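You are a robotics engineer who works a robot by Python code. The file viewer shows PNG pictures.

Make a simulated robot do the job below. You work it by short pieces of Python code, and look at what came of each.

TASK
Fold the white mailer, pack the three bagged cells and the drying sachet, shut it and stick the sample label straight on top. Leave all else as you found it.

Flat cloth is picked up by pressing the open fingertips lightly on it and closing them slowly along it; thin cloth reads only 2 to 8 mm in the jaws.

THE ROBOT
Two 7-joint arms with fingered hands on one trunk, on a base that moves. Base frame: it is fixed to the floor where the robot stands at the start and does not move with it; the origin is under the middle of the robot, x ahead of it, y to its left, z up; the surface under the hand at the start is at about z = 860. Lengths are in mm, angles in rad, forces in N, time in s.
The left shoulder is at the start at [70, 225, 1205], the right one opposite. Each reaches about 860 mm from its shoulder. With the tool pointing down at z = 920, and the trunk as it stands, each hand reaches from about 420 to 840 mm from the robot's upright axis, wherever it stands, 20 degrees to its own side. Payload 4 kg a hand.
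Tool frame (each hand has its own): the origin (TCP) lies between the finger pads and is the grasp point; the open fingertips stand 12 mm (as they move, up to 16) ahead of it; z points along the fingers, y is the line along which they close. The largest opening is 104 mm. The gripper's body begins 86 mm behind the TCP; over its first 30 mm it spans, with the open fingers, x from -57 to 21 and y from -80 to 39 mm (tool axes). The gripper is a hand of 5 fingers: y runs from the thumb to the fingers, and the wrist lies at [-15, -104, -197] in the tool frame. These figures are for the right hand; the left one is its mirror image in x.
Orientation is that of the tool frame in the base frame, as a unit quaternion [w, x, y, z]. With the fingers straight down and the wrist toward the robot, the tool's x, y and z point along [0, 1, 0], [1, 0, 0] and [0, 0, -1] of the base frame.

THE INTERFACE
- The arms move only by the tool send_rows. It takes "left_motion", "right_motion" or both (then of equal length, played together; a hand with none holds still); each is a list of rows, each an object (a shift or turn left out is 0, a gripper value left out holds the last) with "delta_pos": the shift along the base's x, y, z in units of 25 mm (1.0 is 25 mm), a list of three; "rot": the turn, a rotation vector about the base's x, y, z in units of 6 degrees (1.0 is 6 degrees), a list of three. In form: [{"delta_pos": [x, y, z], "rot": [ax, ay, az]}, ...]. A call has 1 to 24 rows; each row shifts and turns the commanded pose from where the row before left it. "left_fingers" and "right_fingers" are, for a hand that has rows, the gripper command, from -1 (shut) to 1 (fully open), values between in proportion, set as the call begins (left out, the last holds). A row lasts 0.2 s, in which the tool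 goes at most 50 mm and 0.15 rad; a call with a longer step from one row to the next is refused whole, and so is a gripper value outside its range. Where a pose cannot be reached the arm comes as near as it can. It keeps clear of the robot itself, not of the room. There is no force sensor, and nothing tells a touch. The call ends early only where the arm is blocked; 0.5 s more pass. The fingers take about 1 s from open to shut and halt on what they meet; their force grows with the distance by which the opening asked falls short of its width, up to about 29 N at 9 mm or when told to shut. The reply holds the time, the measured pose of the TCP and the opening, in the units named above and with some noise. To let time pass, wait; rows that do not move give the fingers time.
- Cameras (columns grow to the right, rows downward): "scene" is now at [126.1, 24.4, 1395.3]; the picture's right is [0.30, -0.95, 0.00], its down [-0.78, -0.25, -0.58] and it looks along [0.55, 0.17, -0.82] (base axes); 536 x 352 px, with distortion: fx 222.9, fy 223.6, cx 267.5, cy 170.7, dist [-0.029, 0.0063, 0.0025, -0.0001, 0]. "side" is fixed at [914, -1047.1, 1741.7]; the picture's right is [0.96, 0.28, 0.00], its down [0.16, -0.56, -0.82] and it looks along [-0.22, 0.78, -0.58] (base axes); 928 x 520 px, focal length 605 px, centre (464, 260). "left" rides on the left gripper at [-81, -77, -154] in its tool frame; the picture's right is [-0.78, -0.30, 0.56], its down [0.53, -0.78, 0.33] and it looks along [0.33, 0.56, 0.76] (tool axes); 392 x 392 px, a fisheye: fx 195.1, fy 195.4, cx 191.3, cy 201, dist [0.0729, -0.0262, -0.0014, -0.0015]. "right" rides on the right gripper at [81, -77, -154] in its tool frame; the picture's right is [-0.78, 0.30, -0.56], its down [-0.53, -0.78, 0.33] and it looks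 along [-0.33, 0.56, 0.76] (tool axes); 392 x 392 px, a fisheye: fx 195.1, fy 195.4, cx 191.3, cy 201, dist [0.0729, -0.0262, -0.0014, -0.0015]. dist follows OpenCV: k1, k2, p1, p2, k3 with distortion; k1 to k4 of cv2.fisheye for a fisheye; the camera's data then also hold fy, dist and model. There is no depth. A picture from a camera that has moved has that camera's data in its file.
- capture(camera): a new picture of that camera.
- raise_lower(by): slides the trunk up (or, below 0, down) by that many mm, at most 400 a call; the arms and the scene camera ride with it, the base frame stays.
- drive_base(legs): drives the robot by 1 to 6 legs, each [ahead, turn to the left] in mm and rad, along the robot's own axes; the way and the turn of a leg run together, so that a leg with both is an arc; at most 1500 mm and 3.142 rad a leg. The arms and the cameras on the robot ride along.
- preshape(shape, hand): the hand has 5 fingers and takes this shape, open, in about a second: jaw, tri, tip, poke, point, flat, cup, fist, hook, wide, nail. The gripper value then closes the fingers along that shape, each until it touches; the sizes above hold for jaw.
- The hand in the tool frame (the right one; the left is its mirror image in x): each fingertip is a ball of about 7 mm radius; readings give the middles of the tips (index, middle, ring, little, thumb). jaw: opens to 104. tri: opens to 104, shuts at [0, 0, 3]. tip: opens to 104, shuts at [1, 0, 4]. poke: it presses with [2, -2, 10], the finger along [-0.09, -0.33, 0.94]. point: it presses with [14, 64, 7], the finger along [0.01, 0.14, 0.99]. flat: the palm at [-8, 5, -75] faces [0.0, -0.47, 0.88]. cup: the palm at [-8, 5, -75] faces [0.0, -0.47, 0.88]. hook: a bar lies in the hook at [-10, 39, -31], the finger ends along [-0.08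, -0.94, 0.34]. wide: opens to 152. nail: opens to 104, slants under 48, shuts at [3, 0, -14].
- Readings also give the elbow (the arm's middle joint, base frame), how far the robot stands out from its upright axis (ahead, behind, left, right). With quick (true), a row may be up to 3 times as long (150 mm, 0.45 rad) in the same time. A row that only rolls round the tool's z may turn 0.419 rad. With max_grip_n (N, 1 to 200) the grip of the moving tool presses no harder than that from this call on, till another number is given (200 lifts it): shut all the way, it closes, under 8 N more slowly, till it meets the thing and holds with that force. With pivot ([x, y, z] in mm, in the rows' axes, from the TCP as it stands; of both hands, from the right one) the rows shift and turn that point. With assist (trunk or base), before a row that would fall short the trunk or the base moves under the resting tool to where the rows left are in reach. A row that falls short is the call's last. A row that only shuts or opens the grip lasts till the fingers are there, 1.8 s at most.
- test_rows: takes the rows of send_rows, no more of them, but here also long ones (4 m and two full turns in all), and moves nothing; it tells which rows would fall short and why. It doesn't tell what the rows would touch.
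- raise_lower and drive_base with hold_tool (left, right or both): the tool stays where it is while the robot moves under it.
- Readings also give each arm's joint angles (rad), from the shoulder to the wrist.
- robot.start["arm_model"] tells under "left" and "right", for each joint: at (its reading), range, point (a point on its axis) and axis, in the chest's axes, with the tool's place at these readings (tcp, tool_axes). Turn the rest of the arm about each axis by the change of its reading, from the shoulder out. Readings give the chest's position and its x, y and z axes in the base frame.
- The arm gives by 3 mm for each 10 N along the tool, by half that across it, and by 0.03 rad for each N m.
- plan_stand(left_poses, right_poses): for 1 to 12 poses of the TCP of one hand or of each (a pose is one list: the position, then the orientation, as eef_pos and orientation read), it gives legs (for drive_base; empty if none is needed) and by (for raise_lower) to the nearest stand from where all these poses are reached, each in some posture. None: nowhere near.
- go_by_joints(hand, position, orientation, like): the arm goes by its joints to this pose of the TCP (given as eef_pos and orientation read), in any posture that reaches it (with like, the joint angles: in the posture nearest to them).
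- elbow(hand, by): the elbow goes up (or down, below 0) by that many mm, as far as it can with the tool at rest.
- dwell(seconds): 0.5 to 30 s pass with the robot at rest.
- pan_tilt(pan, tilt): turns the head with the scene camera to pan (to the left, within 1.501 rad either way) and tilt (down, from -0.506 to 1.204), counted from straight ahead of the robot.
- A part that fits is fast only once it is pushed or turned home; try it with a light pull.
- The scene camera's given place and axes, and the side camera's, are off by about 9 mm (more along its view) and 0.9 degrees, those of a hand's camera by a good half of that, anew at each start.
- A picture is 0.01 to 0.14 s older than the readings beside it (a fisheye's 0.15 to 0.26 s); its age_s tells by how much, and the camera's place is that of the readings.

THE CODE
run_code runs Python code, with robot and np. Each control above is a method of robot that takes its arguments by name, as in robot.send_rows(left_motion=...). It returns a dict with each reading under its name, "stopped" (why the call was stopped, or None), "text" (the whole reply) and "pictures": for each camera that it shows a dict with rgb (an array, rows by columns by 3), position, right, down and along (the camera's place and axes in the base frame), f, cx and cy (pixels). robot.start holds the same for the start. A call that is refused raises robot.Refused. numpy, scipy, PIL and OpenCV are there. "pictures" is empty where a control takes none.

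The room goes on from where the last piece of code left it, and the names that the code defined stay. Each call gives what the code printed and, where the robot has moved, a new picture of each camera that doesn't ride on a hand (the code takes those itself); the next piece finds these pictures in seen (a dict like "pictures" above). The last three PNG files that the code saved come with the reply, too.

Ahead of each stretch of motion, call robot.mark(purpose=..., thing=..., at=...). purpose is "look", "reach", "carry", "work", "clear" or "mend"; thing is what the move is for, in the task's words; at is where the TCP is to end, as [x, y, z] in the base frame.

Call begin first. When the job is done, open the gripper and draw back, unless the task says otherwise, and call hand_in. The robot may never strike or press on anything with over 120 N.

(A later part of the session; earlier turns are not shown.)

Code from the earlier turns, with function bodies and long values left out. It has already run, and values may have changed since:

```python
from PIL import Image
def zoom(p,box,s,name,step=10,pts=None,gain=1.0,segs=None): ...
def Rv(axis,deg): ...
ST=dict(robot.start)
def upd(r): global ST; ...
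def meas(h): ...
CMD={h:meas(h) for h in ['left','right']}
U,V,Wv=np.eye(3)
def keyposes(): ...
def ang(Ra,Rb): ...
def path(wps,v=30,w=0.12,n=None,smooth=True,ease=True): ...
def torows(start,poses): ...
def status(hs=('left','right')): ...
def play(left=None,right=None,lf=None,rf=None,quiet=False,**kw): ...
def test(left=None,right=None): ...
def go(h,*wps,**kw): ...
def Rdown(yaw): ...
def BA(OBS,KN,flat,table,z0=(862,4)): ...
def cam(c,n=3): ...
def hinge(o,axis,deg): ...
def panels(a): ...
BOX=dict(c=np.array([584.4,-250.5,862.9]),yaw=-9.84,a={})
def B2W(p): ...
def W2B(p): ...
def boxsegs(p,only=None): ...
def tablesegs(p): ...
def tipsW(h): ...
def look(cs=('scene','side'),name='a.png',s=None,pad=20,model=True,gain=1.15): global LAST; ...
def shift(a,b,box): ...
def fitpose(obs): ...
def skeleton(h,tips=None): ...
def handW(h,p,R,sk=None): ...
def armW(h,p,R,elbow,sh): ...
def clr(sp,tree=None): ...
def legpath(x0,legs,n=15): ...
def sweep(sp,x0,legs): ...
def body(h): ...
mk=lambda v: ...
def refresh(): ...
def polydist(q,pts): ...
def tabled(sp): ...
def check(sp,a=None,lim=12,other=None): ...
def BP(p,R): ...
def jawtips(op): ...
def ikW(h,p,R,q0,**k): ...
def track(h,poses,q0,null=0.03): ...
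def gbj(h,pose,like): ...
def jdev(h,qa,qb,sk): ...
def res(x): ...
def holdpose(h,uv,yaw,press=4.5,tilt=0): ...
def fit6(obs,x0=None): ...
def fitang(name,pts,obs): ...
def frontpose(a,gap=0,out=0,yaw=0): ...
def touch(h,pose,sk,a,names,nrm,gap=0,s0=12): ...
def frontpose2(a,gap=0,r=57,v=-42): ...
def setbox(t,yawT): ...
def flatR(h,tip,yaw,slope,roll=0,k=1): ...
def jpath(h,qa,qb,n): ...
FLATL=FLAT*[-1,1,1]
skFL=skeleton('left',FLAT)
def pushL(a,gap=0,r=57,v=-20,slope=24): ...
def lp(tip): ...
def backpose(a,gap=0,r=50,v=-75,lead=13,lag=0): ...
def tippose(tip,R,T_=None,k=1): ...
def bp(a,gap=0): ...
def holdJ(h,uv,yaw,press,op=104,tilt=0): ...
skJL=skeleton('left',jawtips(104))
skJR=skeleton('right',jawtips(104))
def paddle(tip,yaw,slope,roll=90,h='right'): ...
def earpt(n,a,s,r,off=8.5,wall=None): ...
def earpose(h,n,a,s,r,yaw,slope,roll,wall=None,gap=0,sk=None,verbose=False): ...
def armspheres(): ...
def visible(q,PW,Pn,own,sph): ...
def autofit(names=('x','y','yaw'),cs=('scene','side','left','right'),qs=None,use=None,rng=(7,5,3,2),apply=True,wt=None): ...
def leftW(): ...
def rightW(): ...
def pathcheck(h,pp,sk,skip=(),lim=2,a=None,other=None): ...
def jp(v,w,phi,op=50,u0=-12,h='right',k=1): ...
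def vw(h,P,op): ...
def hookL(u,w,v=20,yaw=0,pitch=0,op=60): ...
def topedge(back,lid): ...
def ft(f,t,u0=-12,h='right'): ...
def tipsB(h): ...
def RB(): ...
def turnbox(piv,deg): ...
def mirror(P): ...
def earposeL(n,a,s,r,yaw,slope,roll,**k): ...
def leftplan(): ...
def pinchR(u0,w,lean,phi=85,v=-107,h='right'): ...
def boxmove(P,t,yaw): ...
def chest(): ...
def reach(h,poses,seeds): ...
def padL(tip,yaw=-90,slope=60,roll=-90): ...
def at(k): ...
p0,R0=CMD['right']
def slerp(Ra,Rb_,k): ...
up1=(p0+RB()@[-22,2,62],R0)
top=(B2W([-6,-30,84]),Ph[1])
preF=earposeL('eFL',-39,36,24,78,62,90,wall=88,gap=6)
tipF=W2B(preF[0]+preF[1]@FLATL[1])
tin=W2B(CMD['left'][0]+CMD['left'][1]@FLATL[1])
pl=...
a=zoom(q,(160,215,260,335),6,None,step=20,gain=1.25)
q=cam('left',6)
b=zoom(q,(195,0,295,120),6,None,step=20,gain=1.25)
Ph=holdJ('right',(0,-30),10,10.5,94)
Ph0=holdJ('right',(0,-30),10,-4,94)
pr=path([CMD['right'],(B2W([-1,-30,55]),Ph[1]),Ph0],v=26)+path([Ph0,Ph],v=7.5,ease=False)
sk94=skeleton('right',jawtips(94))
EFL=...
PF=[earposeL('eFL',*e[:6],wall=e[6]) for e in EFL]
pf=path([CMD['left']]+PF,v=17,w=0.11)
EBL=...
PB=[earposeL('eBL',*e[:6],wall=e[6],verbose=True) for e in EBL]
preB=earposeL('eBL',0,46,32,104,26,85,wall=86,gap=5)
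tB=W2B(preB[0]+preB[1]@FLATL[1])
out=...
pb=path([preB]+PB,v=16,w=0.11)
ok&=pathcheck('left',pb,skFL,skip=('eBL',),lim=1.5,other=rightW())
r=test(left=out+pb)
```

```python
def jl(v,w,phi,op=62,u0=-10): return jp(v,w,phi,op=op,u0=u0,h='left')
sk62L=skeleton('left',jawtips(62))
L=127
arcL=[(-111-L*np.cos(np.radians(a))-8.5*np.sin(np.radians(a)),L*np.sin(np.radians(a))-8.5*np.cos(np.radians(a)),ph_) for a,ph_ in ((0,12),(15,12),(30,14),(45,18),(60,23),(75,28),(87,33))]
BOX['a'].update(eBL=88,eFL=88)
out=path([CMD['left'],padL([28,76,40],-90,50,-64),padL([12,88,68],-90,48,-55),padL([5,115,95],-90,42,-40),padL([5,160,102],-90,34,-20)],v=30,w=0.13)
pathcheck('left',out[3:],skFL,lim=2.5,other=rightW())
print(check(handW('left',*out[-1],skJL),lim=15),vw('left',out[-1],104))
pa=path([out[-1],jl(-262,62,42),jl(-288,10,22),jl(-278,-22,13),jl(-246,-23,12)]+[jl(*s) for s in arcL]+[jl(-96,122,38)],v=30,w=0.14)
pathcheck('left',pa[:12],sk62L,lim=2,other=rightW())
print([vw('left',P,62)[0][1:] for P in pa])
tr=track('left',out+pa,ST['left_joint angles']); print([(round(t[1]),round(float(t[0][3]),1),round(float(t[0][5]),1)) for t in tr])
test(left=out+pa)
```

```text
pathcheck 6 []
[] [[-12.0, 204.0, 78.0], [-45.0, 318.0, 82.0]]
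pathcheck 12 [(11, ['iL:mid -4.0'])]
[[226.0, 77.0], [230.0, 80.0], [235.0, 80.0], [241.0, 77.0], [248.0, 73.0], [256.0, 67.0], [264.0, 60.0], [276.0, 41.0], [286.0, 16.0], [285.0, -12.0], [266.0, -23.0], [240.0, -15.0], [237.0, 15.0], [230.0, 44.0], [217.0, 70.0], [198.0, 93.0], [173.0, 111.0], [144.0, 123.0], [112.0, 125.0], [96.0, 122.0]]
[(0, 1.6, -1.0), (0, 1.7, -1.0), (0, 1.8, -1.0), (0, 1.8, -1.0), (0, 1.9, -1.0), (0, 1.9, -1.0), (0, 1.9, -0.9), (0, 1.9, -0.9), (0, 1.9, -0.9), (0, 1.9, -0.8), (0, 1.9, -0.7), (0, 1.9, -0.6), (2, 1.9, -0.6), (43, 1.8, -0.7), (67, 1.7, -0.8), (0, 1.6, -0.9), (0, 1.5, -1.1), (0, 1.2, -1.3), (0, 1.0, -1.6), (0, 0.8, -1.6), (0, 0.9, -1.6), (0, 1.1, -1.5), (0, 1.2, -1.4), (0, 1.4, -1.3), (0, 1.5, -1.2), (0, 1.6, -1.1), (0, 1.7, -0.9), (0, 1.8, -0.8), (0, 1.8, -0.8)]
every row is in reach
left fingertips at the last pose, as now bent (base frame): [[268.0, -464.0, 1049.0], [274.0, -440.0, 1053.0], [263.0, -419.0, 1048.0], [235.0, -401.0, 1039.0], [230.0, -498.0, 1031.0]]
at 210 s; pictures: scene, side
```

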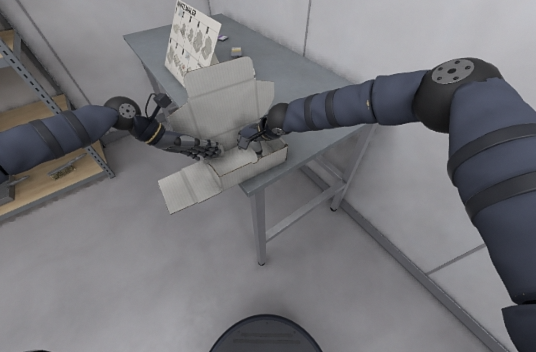

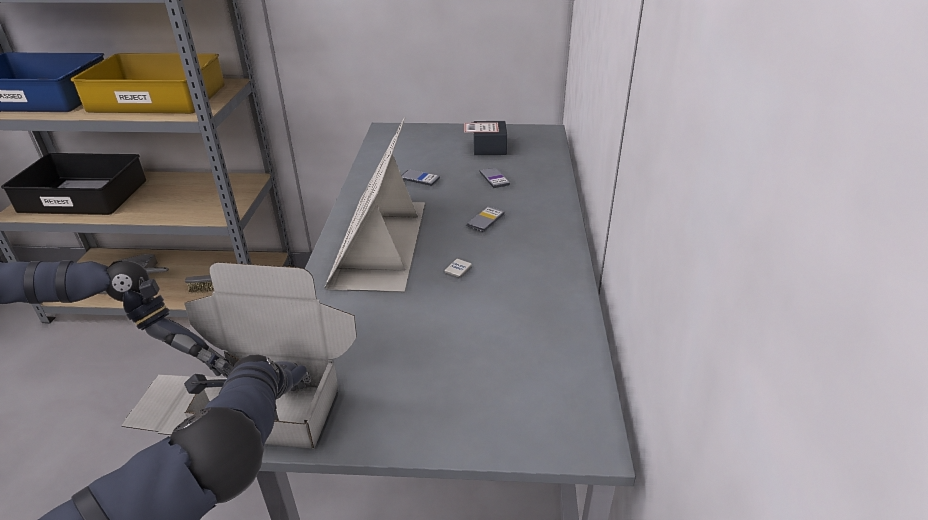

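```python
robot.mark(purpose='reach',thing='left side flap of the mailer',at=list(map(float,pa[10][0])))
play(left=out,quiet=True)
upd(robot.preshape(shape='jaw',hand='left'))
autofit(('x','y','yaw','eFL','eBL'),rng=(9,6,4,2))
r=test(left=pa)
if 'every row' in r['text'] and min(BOX['a']['eFL'],BOX['a']['eBL'])>76:
    ok=play(left=pa[:11],lf=2*62/104-1); print(tipsB('left'))
    e=np.linalg.norm(meas('left')[0]-CMD['left'][0])
    if ok and e<6:
        robot.mark(purpose='work',thing='left side wall of the mailer',at=list(map(float,pa[-1][0])))
        play(left=pa[11:]); print(tipsB('left'))
        BOX['a'].update(oL=90,sL=13,iL=13)
        autofit(('x','y','yaw','oL','iL'),rng=(12,9,6,4,2))
look(('scene','side'),'a.png')
look(('left','right'),'b.png',s=2.2)
```

```text
["left joints allow a turn about the tool's z of: [2.793, -2.967]"]
n {'scene': 212, 'side': 150, 'left': 165, 'right': 109} med 0.25 T [ 56.7 104.7 861.5] yawT 86.09 {'eFL': (88.1, 0.6), 'eBL': (82.0, 0.6)}
every row is in reach
left fingertips at the last pose, as now bent (base frame): [[265.0, -458.0, 1002.0], [264.0, -441.0, 1001.0], [258.0, -425.0, 1004.0], [240.0, -413.0, 1014.0], [191.0, -464.0, 909.0]]
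["left joints allow a turn about the tool's z of: [1.047, -2.443]"]
t 217.9 rows 11
left T [-224.6  114.5  803.3] err [-0.1  1.  -0.1] rot [ 0.2 -0.3 -0.3] gap 62.3 elbowT [-451. -113.  907.] q [ 0.12  0.38  0.31  0.8   2.32 -1.77 -2.04]
[[-15.7 269.5 -21.3]
 [  0.8 269.6 -21.9]
 [ 18.1 273.  -20.3]
 [ 33.9 284.6 -15.7]
 [ -8.5 286.1 -97.3]]
["left joints allow a turn about the tool's z of: [2.618, -0.524]"]
t 220.2 rows 9
left T [-70.1 101.3 959. ] err [-1.5 -1.2  0.8] rot [ 0.2 -0.  -0.1] gap 61.5 elbowT [-484.  -94.  926.] q [ 0.12  0.52 -0.    1.77  1.87 -0.94 -1.2 ]
[[-18.8 100.3 124.5]
 [ -1.9 100.1 125.2]
 [ 16.  101.4 127.8]
 [ 31.2 111.1 137.3]
 [-11.1 147.6  64.4]]
n {'scene': 150, 'side': 133, 'left': 104, 'right': 103} med 0.24 T [ 57.6 103.4 861.5] yawT 85.95 {'oL': (90.3, 0.6), 'iL': (5.7, 1.2)}
scene box (145, 36, 306, 211) scale 4.571
side box (163, 243, 376, 469) scale 3.54
left box (0, 0, 392, 392) scale 2.2
right box (0, 0, 392, 392) scale 2.2
at 220 s; pictures: scene, side, a.png, b.png
```

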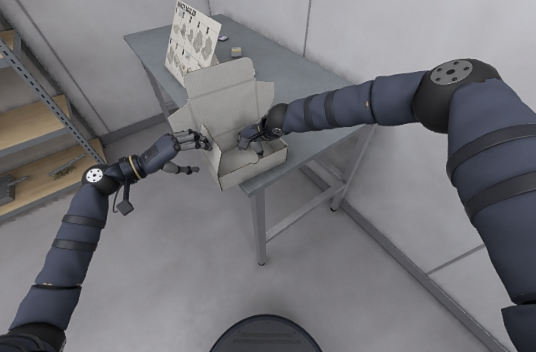

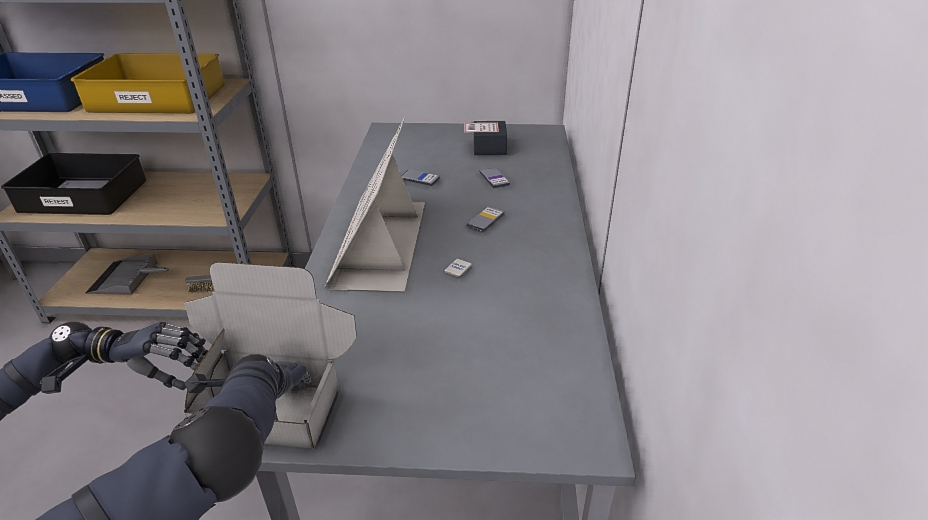

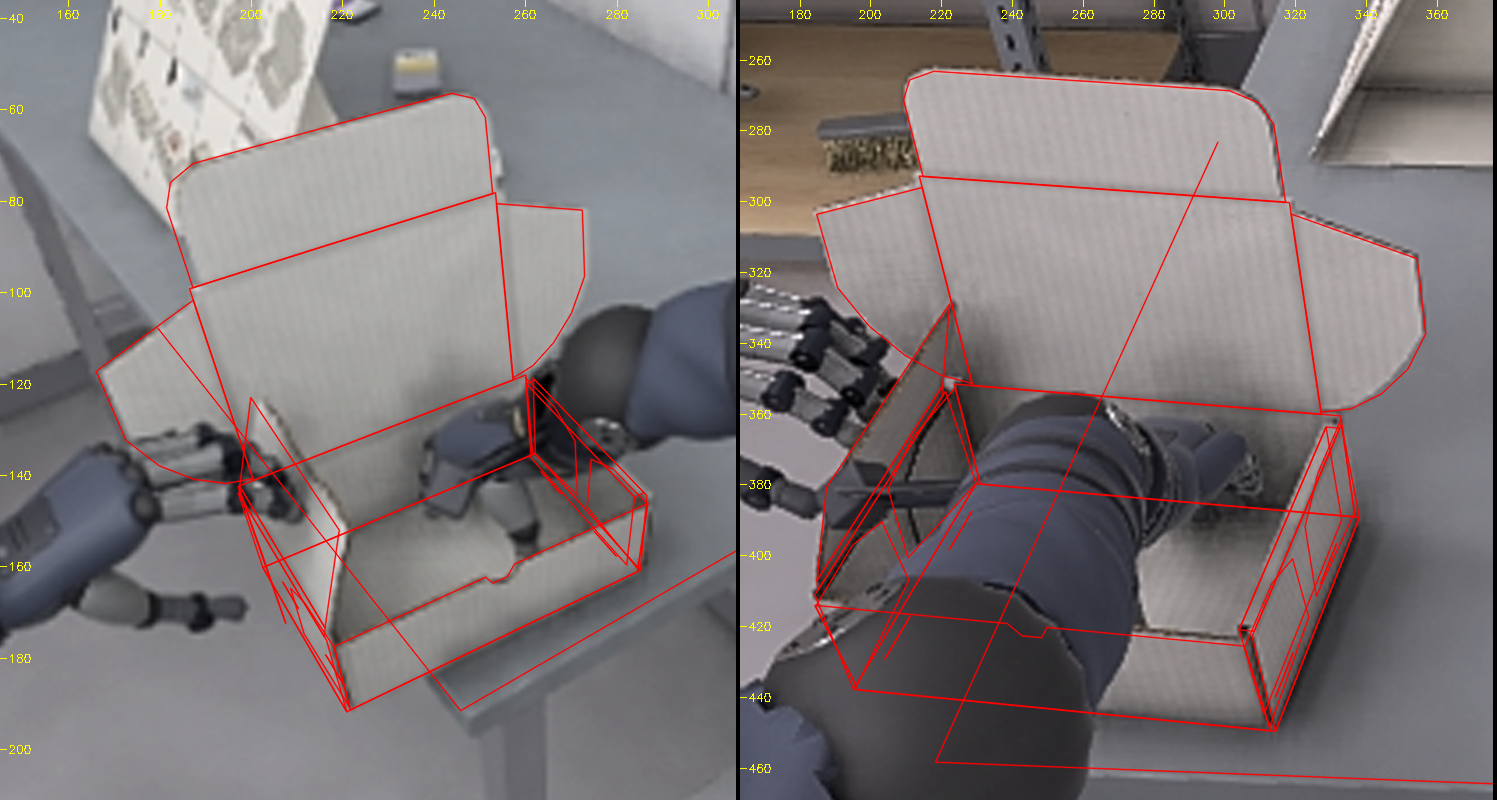

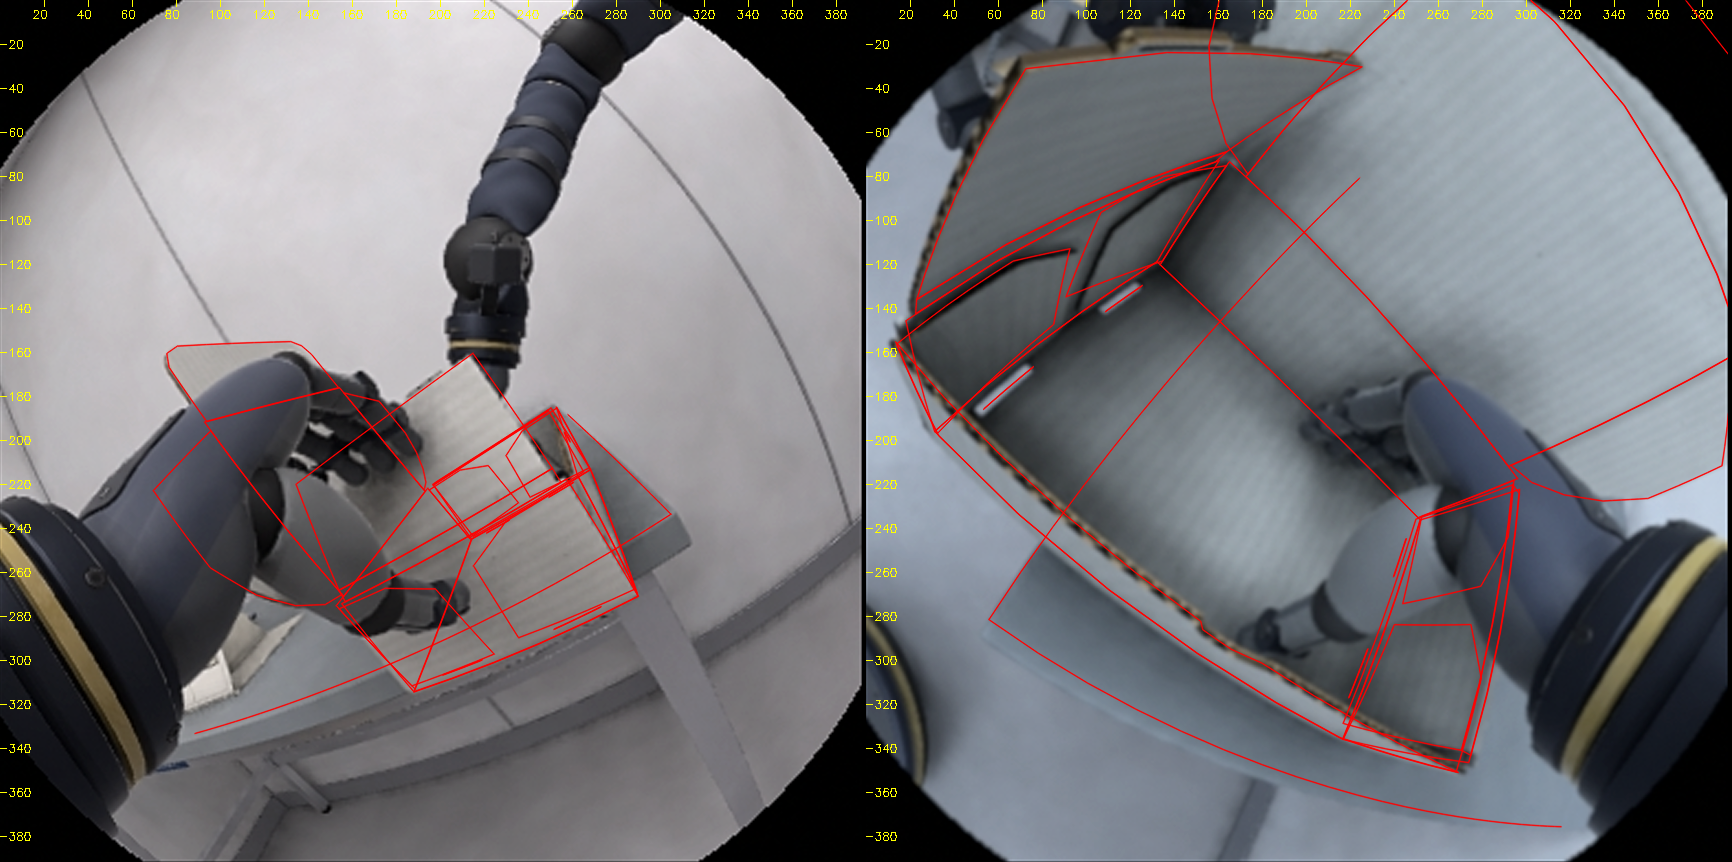

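```python
P1,op1=ft((-62.5,78),(-121,28),u0=-10,h='left'); P2,op2=ft((-65,55),(-121,28),u0=-10,h='left')
s1=path([CMD['left'],jl(-82,113,42),jl(-68,97,46),P1],v=17,w=0.1); s2=path([P1,P2],n=3,ease=False)
pathcheck('left',s1+s2,sk62L,skip=('iL','sL','oL'),lim=3,other=rightW())
r=test(left=s1+s2)
if 'every row' in r['text']:
    robot.mark(purpose='work',thing='left inner wall of the mailer',at=list(map(float,P2[0])))
    play(left=s1,lf=2*op1/104-1,quiet=True); print(tipsB('left')[[1,4]])
    play(left=s2,lf=2*op2/104-1); print(tipsB('left')[[1,4]])
    BOX['a'].update(oL=90,sL=60,iL=60)
    autofit(('x','y','yaw','oL','iL','front','back'),rng=(12,9,6,4,2))
look(('left','right'),'b.png',s=2.2,model=False)
```

```text
pathcheck 7 [(2, ['eFL:thumb 2.8']), (3, ['eFL:thumb 2.3'])]
every row is in reach
left fingertips at the last pose, as now bent (base frame): [[291.0, -455.0, 922.0], [290.0, -438.0, 922.0], [287.0, -421.0, 925.0], [280.0, -407.0, 937.0], [222.0, -459.0, 890.0]]
["left joints allow a turn about the tool's z of: [2.618, -1.92]"]
[[ -0.4  64.6  82.1]
 [ -9.9 122.9  31.6]]
["left joints allow a turn about the tool's z of: [2.793, -2.269]"]
t 222.6 rows 3
left T [-37.6 100.9 911.2] err [1.1 0.7 1.2] rot [ 0.2 -0.   0.3] gap 51.5 elbowT [-470.  -33.  964.] q [ 0.36  0.64 -0.33  1.78  1.38 -0.97 -0.7 ]
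[[  2.2  60.7  61.3]
 [ -9.6 118.9  35.3]]
n {'scene': 129, 'side': 101, 'left': 129, 'right': 69} med 0.28 T [ 55.9 102.2 861.5] yawT 85.82 {'oL': (95.1, 1.1), 'iL': (53.4, 1.2), 'front': (88.2, 0.4), 'back': (84.8, 0.1)}
left box (0, 0, 392, 392) scale 2.2
right box (0, 0, 392, 392) scale 2.2
at 223 s; pictures: scene, side, b.png
```

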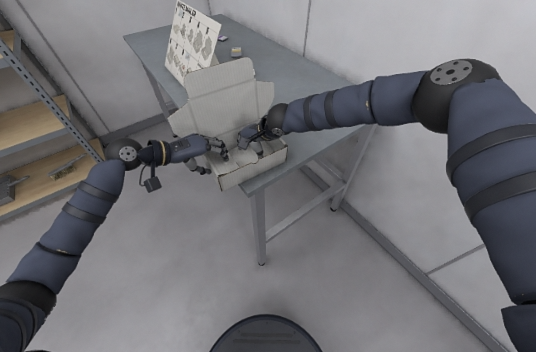

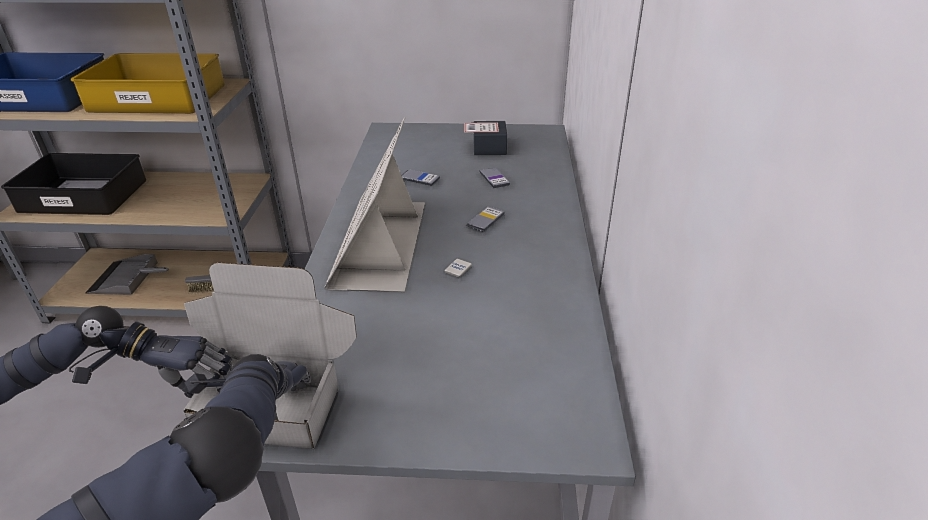

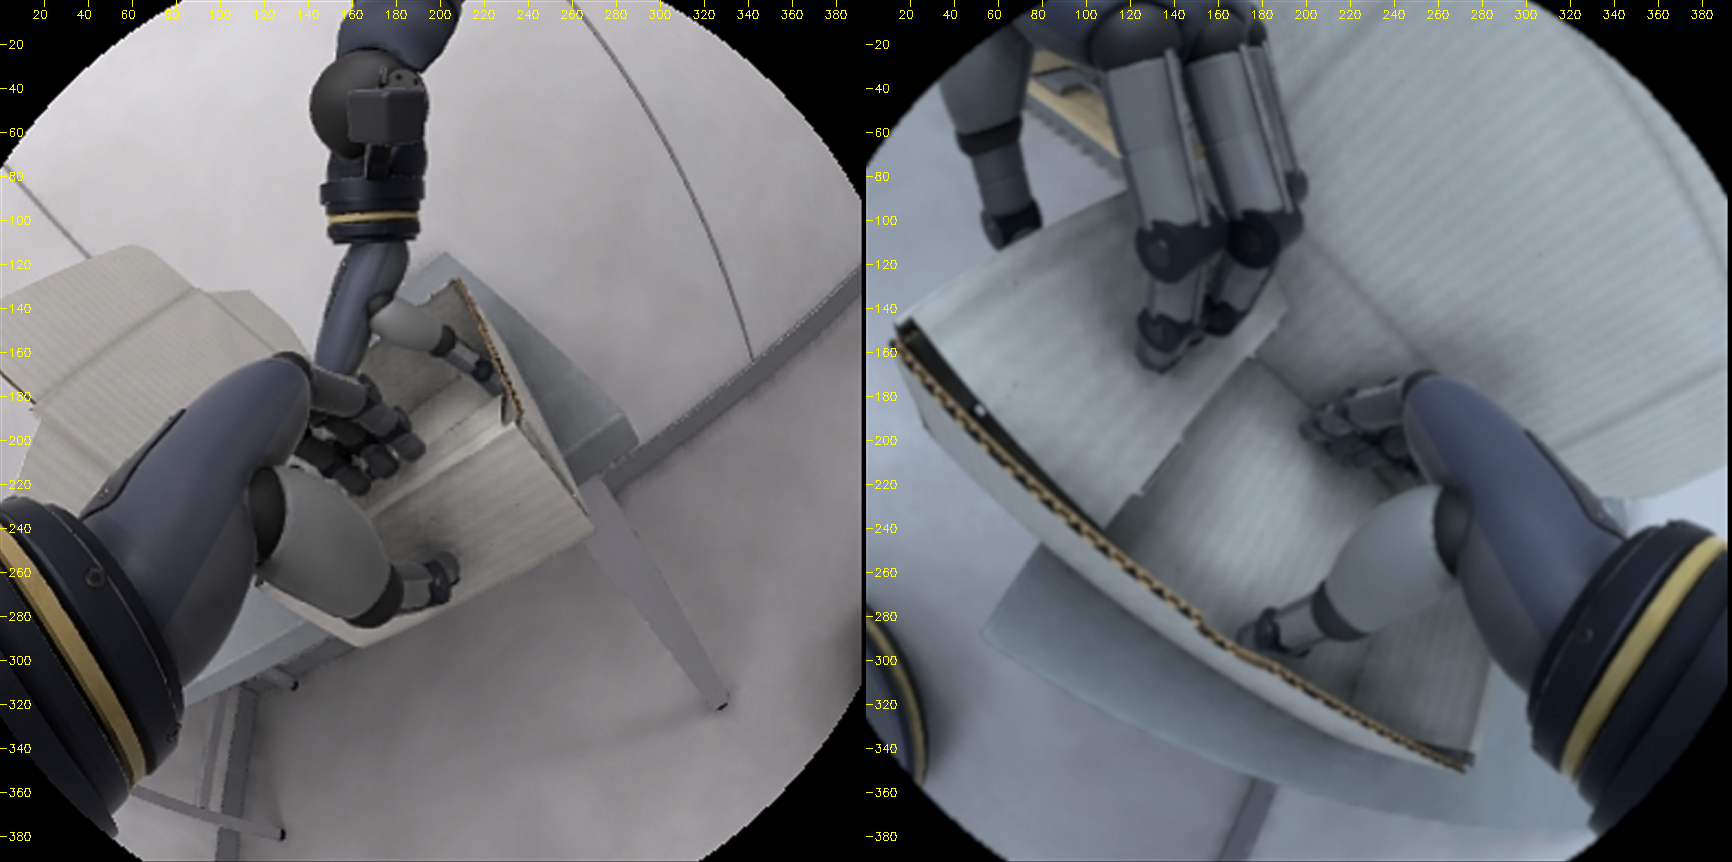

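```python
P3,op3=ft((-78,37),(-122.5,26),u0=-10,h='left'); P4,op4=ft((-96,26),(-120.5,23),u0=-10,h='left')
s3=path([CMD['left'],P3],n=3,ease=False); s4=path([P3,P4],n=3,ease=False)
robot.mark(purpose='work',thing='left inner wall of the mailer, tabs into their slots',at=list(map(float,P4[0])))
play(left=s3,lf=2*op3/104-1); print(tipsB('left')[[1,4]])
play(left=s4+[P4],lf=-1,max_grip_n=200); print(tipsB('left'))
BOX['a'].update(oL=90,sL=90,iL=90,eFL=90,eBL=90)
autofit(('x','y','yaw','front','back'),rng=(9,6,4,2))
q=cam('right',6); a=zoom(q,(0,40,200,240),4.5,None,step=20,gain=1.3); b=zoom(q,(0,40,200,240),4.5,None,step=20,segs=boxsegs(q),gain=1.3); Image.fromarray(np.hstack([a,b])).save('b.png')
```

```text
["left joints allow a turn about the tool's z of: [2.793, -2.094]"]
t 224.1 rows 3
left T [-45.5  99.2 901. ] err [ 0.5 -0.5  1.1] rot [-0.2 -0.2  0.1] gap 38.2 elbowT [-458.  -12.  978.] q [ 0.47  0.65 -0.44  1.78  1.24 -1.11 -0.53]
[[  0.5  72.5  42.7]
 [-11.3 119.6  32.6]]
["left joints allow a turn about the tool's z of: [2.793, -2.094]"]
t 225.5 rows 4
left T [-51.2  99.9 895.4] err [ 1.7 -0.2  4.2] rot [ 0.1 -0.4 -0.2] gap 26.9 elbowT [-446.   -1.  984.] q [ 0.54  0.65 -0.5   1.76  1.18 -1.21 -0.46]
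[[-16.1  83.7  33. ]
 [  0.4  84.8  33.7]
 [ 17.8  82.3  37.6]
 [ 32.6  88.6  48.2]
 [-10.7 116.8  31.4]]
n {'scene': 111, 'side': 108, 'left': 84, 'right': 42} med 0.24 T [ 55.5 103.1 861.5] yawT 85.8 {'front': (87.1, 0.4), 'back': (85.3, 0.2)}
at 225 s; pictures: scene, side, b.png
```

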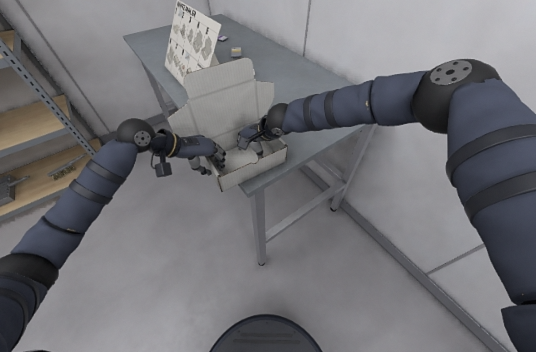

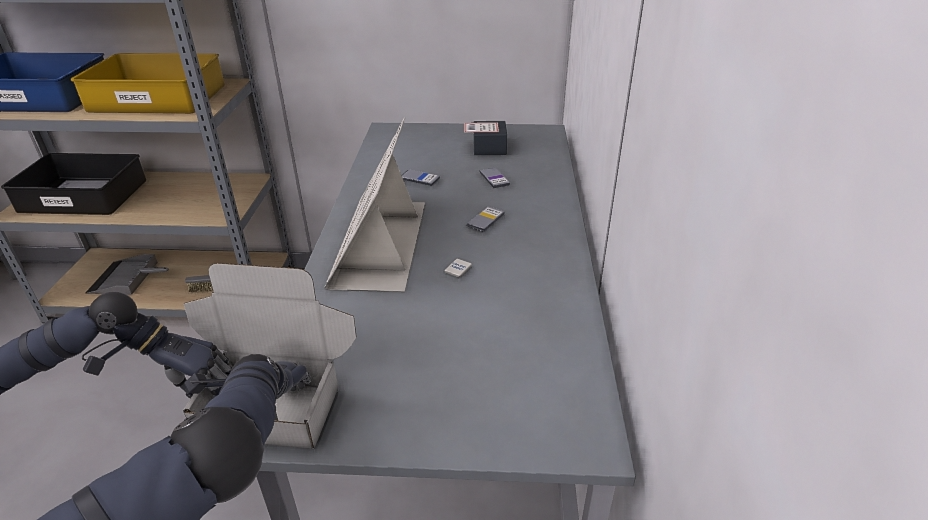

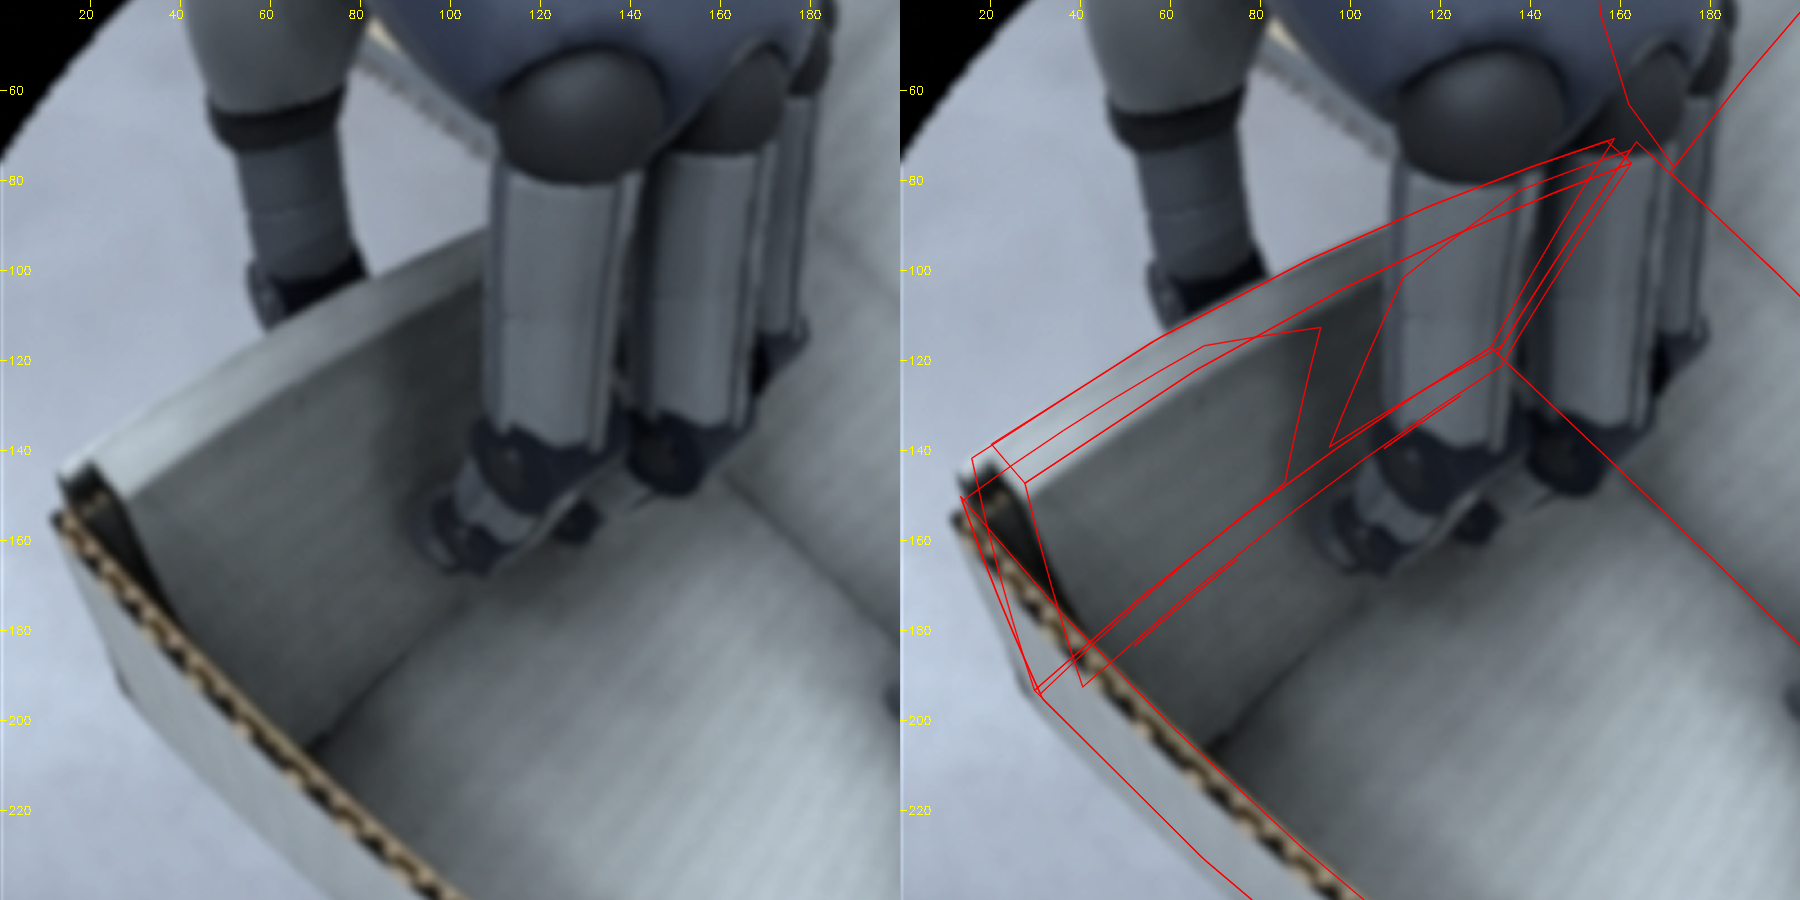

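```python
P5=(CMD['left'][0]+RB()@[0,2,6.5],CMD['left'][1])
robot.mark(purpose='work',thing='left inner wall of the mailer, tabs into their slots',at=list(map(float,P5[0])))
play(left=[P5]*4,lf=-1); print(tipsB('left'))
q=cam('right',6); a=zoom(q,(0,40,200,240),4.5,None,step=20,gain=1.3); b=zoom(q,(0,40,200,240),4.5,None,step=20,segs=boxsegs(q),gain=1.3); Image.fromarray(np.hstack([a,b])).save('b.png')
```

```text
["left joints allow a turn about the tool's z of: [2.793, -1.92]"]
t 226.8 rows 4
left T [-52.9  99.4 897. ] err [ 2.  -0.9 -0.7] rot [-0.3 -0.1 -0.4] gap 24.3 elbowT [-449.    3.  986.] q [ 0.54  0.66 -0.5   1.77  1.18 -1.22 -0.46]
[[-17.5  86.1  34.5]
 [ -0.2  84.6  35.2]
 [ 16.5  86.6  38.3]
 [ 31.1  89.9  49.8]
 [-11.6 117.2  33.8]]
at 227 s; pictures: scene, side, b.png
```

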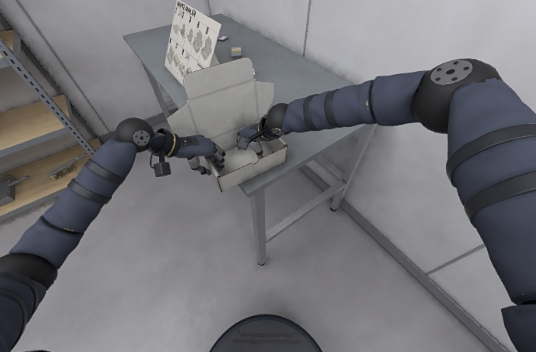

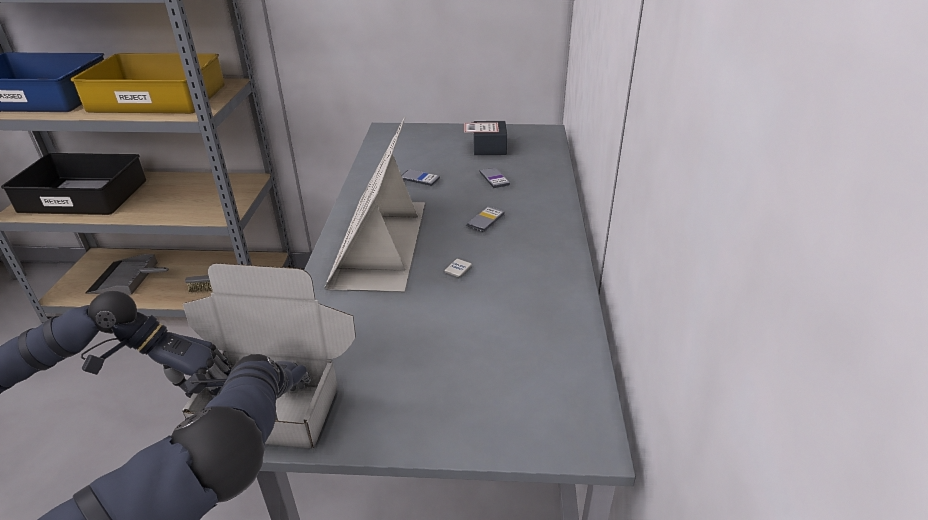

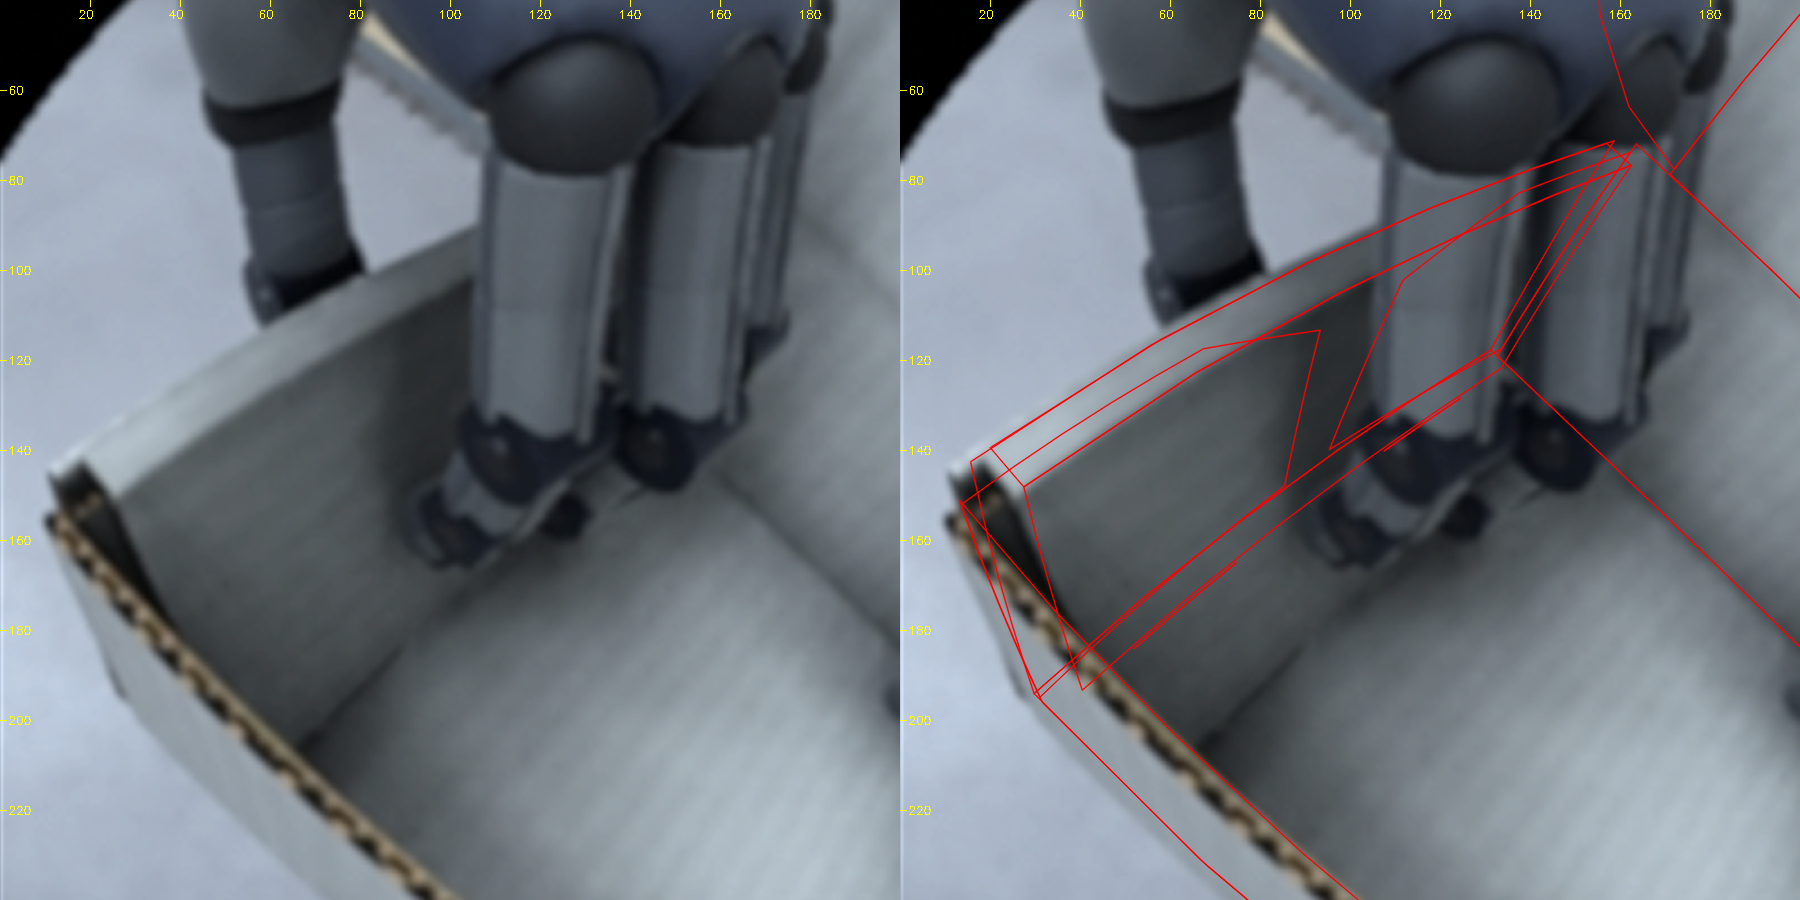

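```python
pth=meas('left')[0]+meas('left')[1]@np.array(ST['left_fingertips'][4]); Rt=Rv(RB()@U,-13)
P6=(pth+Rt@(CMD['left'][0]-pth),Rt@CMD['left'][1]); t=np.array(ST['left_fingertips']); print(W2B(P6[0]+t@P6[1].T)[[1,4]].round(1),W2B(CMD['left'][0]+t@CMD['left'][1].T)[[1,4]].round(1))
P6=(P6[0]+RB()@[0,2.5,0],P6[1])
if W2B(P6[0]+t@P6[1].T)[1,2]>W2B(CMD['left'][0]+t@CMD['left'][1].T)[1,2]:
    robot.mark(purpose='work',thing='left inner wall of the mailer, tabs into their slots',at=list(map(float,P6[0])))
    play(left=path([CMD['left'],P6],n=3)+[P6]*2,lf=-1); print(tipsB('left'))
q=cam('right',6); a=zoom(q,(0,40,200,240),4.5,None,step=20,gain=1.3); b=zoom(q,(0,40,200,240),4.5,None,step=20,segs=boxsegs(q),gain=1.3); Image.fromarray(np.hstack([a,b])).save('b.png')
```

```text
[[  0.8  88.   42.7]
 [-10.9 119.3  34.1]] [[  0.8  86.7  35.9]
 [-10.9 119.2  34.6]]
["left joints allow a turn about the tool's z of: [2.793, -2.269]"]
t 228.3 rows 5
left T [-57.2  99.4 895.8] err [ 0.9 -1.1 -3.5] rot [-0.2  0.5 -0.9] gap 11.7 elbowT [-479.  -22.  973.] q [ 0.38  0.68 -0.37  1.78  1.35 -1.04 -0.66]
[[-16.   97.4  35. ]
 [ -0.8  96.2  36.8]
 [ 15.1  96.8  40.8]
 [ 31.   98.4  51.6]
 [-11.5 115.7  34. ]]
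at 228 s; pictures: scene, side, b.png
```

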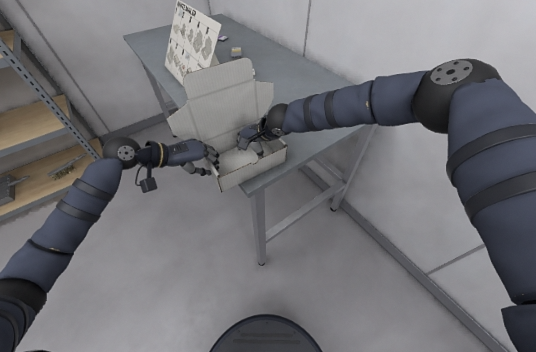

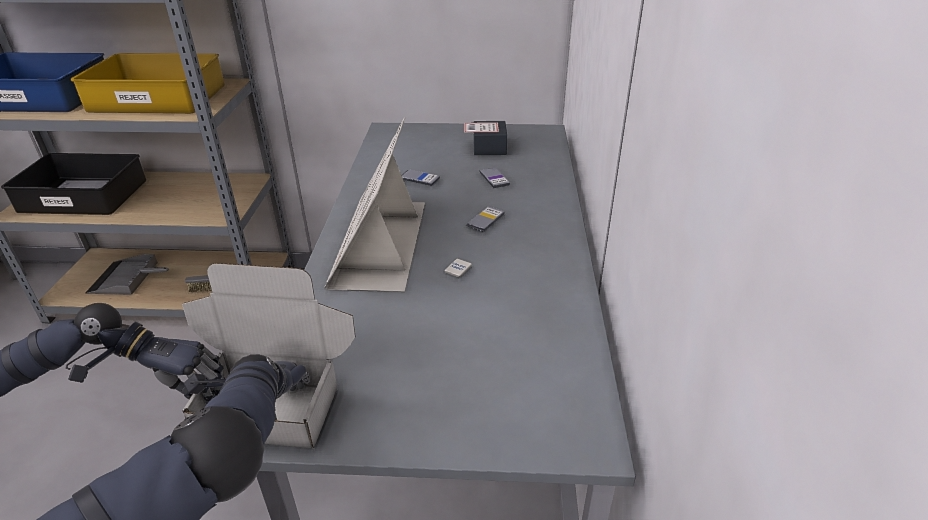

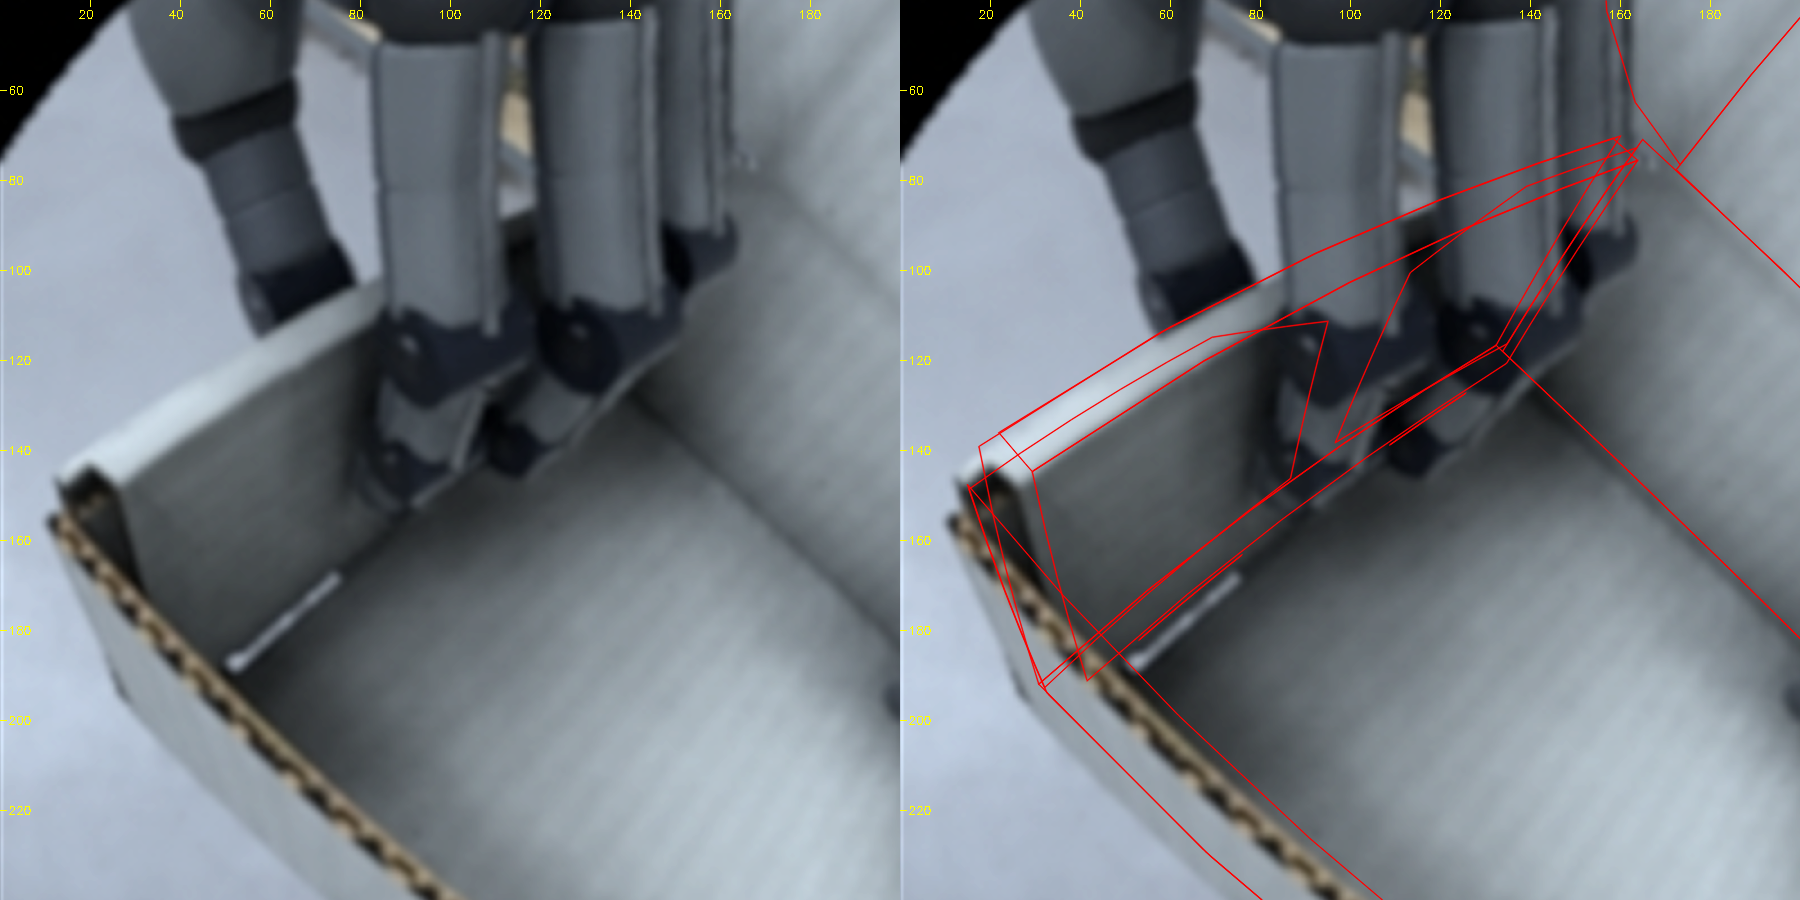

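```python
pth=meas('left')[0]+meas('left')[1]@np.array(ST['left_fingertips'][4]); Rt=Rv(RB()@U,17)
P7=(pth+Rt@(CMD['left'][0]-pth)+RB()@[0,0,-8],Rt@CMD['left'][1])
robot.mark(purpose='work',thing='left inner wall of the mailer, pressed down till the tabs click',at=list(map(float,P7[0])))
play(left=path([CMD['left'],P7],n=4)+[P7]); print(tipsB('left'))
q=cam('right',6); a=zoom(q,(0,90,130,220),7,None,step=20,gain=1.4); Image.fromarray(a).save('b.png')
```

```text
["left joints allow a turn about the tool's z of: [2.793, -2.094]"]
t 229.6 rows 5
left T [-56.5 100.5 896.6] err [0.6 0.  6.2] rot [ 0.1 -0.9 -0.3] gap 11.4 elbowT [-442.    6.  991.] q [ 0.58  0.66 -0.53  1.76  1.16 -1.26 -0.43]
[[-15.4  98.7  32.5]
 [  0.3  96.8  32.5]
 [ 16.2  96.8  37. ]
 [ 30.6  96.9  49.2]
 [-10.4 116.4  34.5]]
at 230 s; pictures: scene, side, b.png
```

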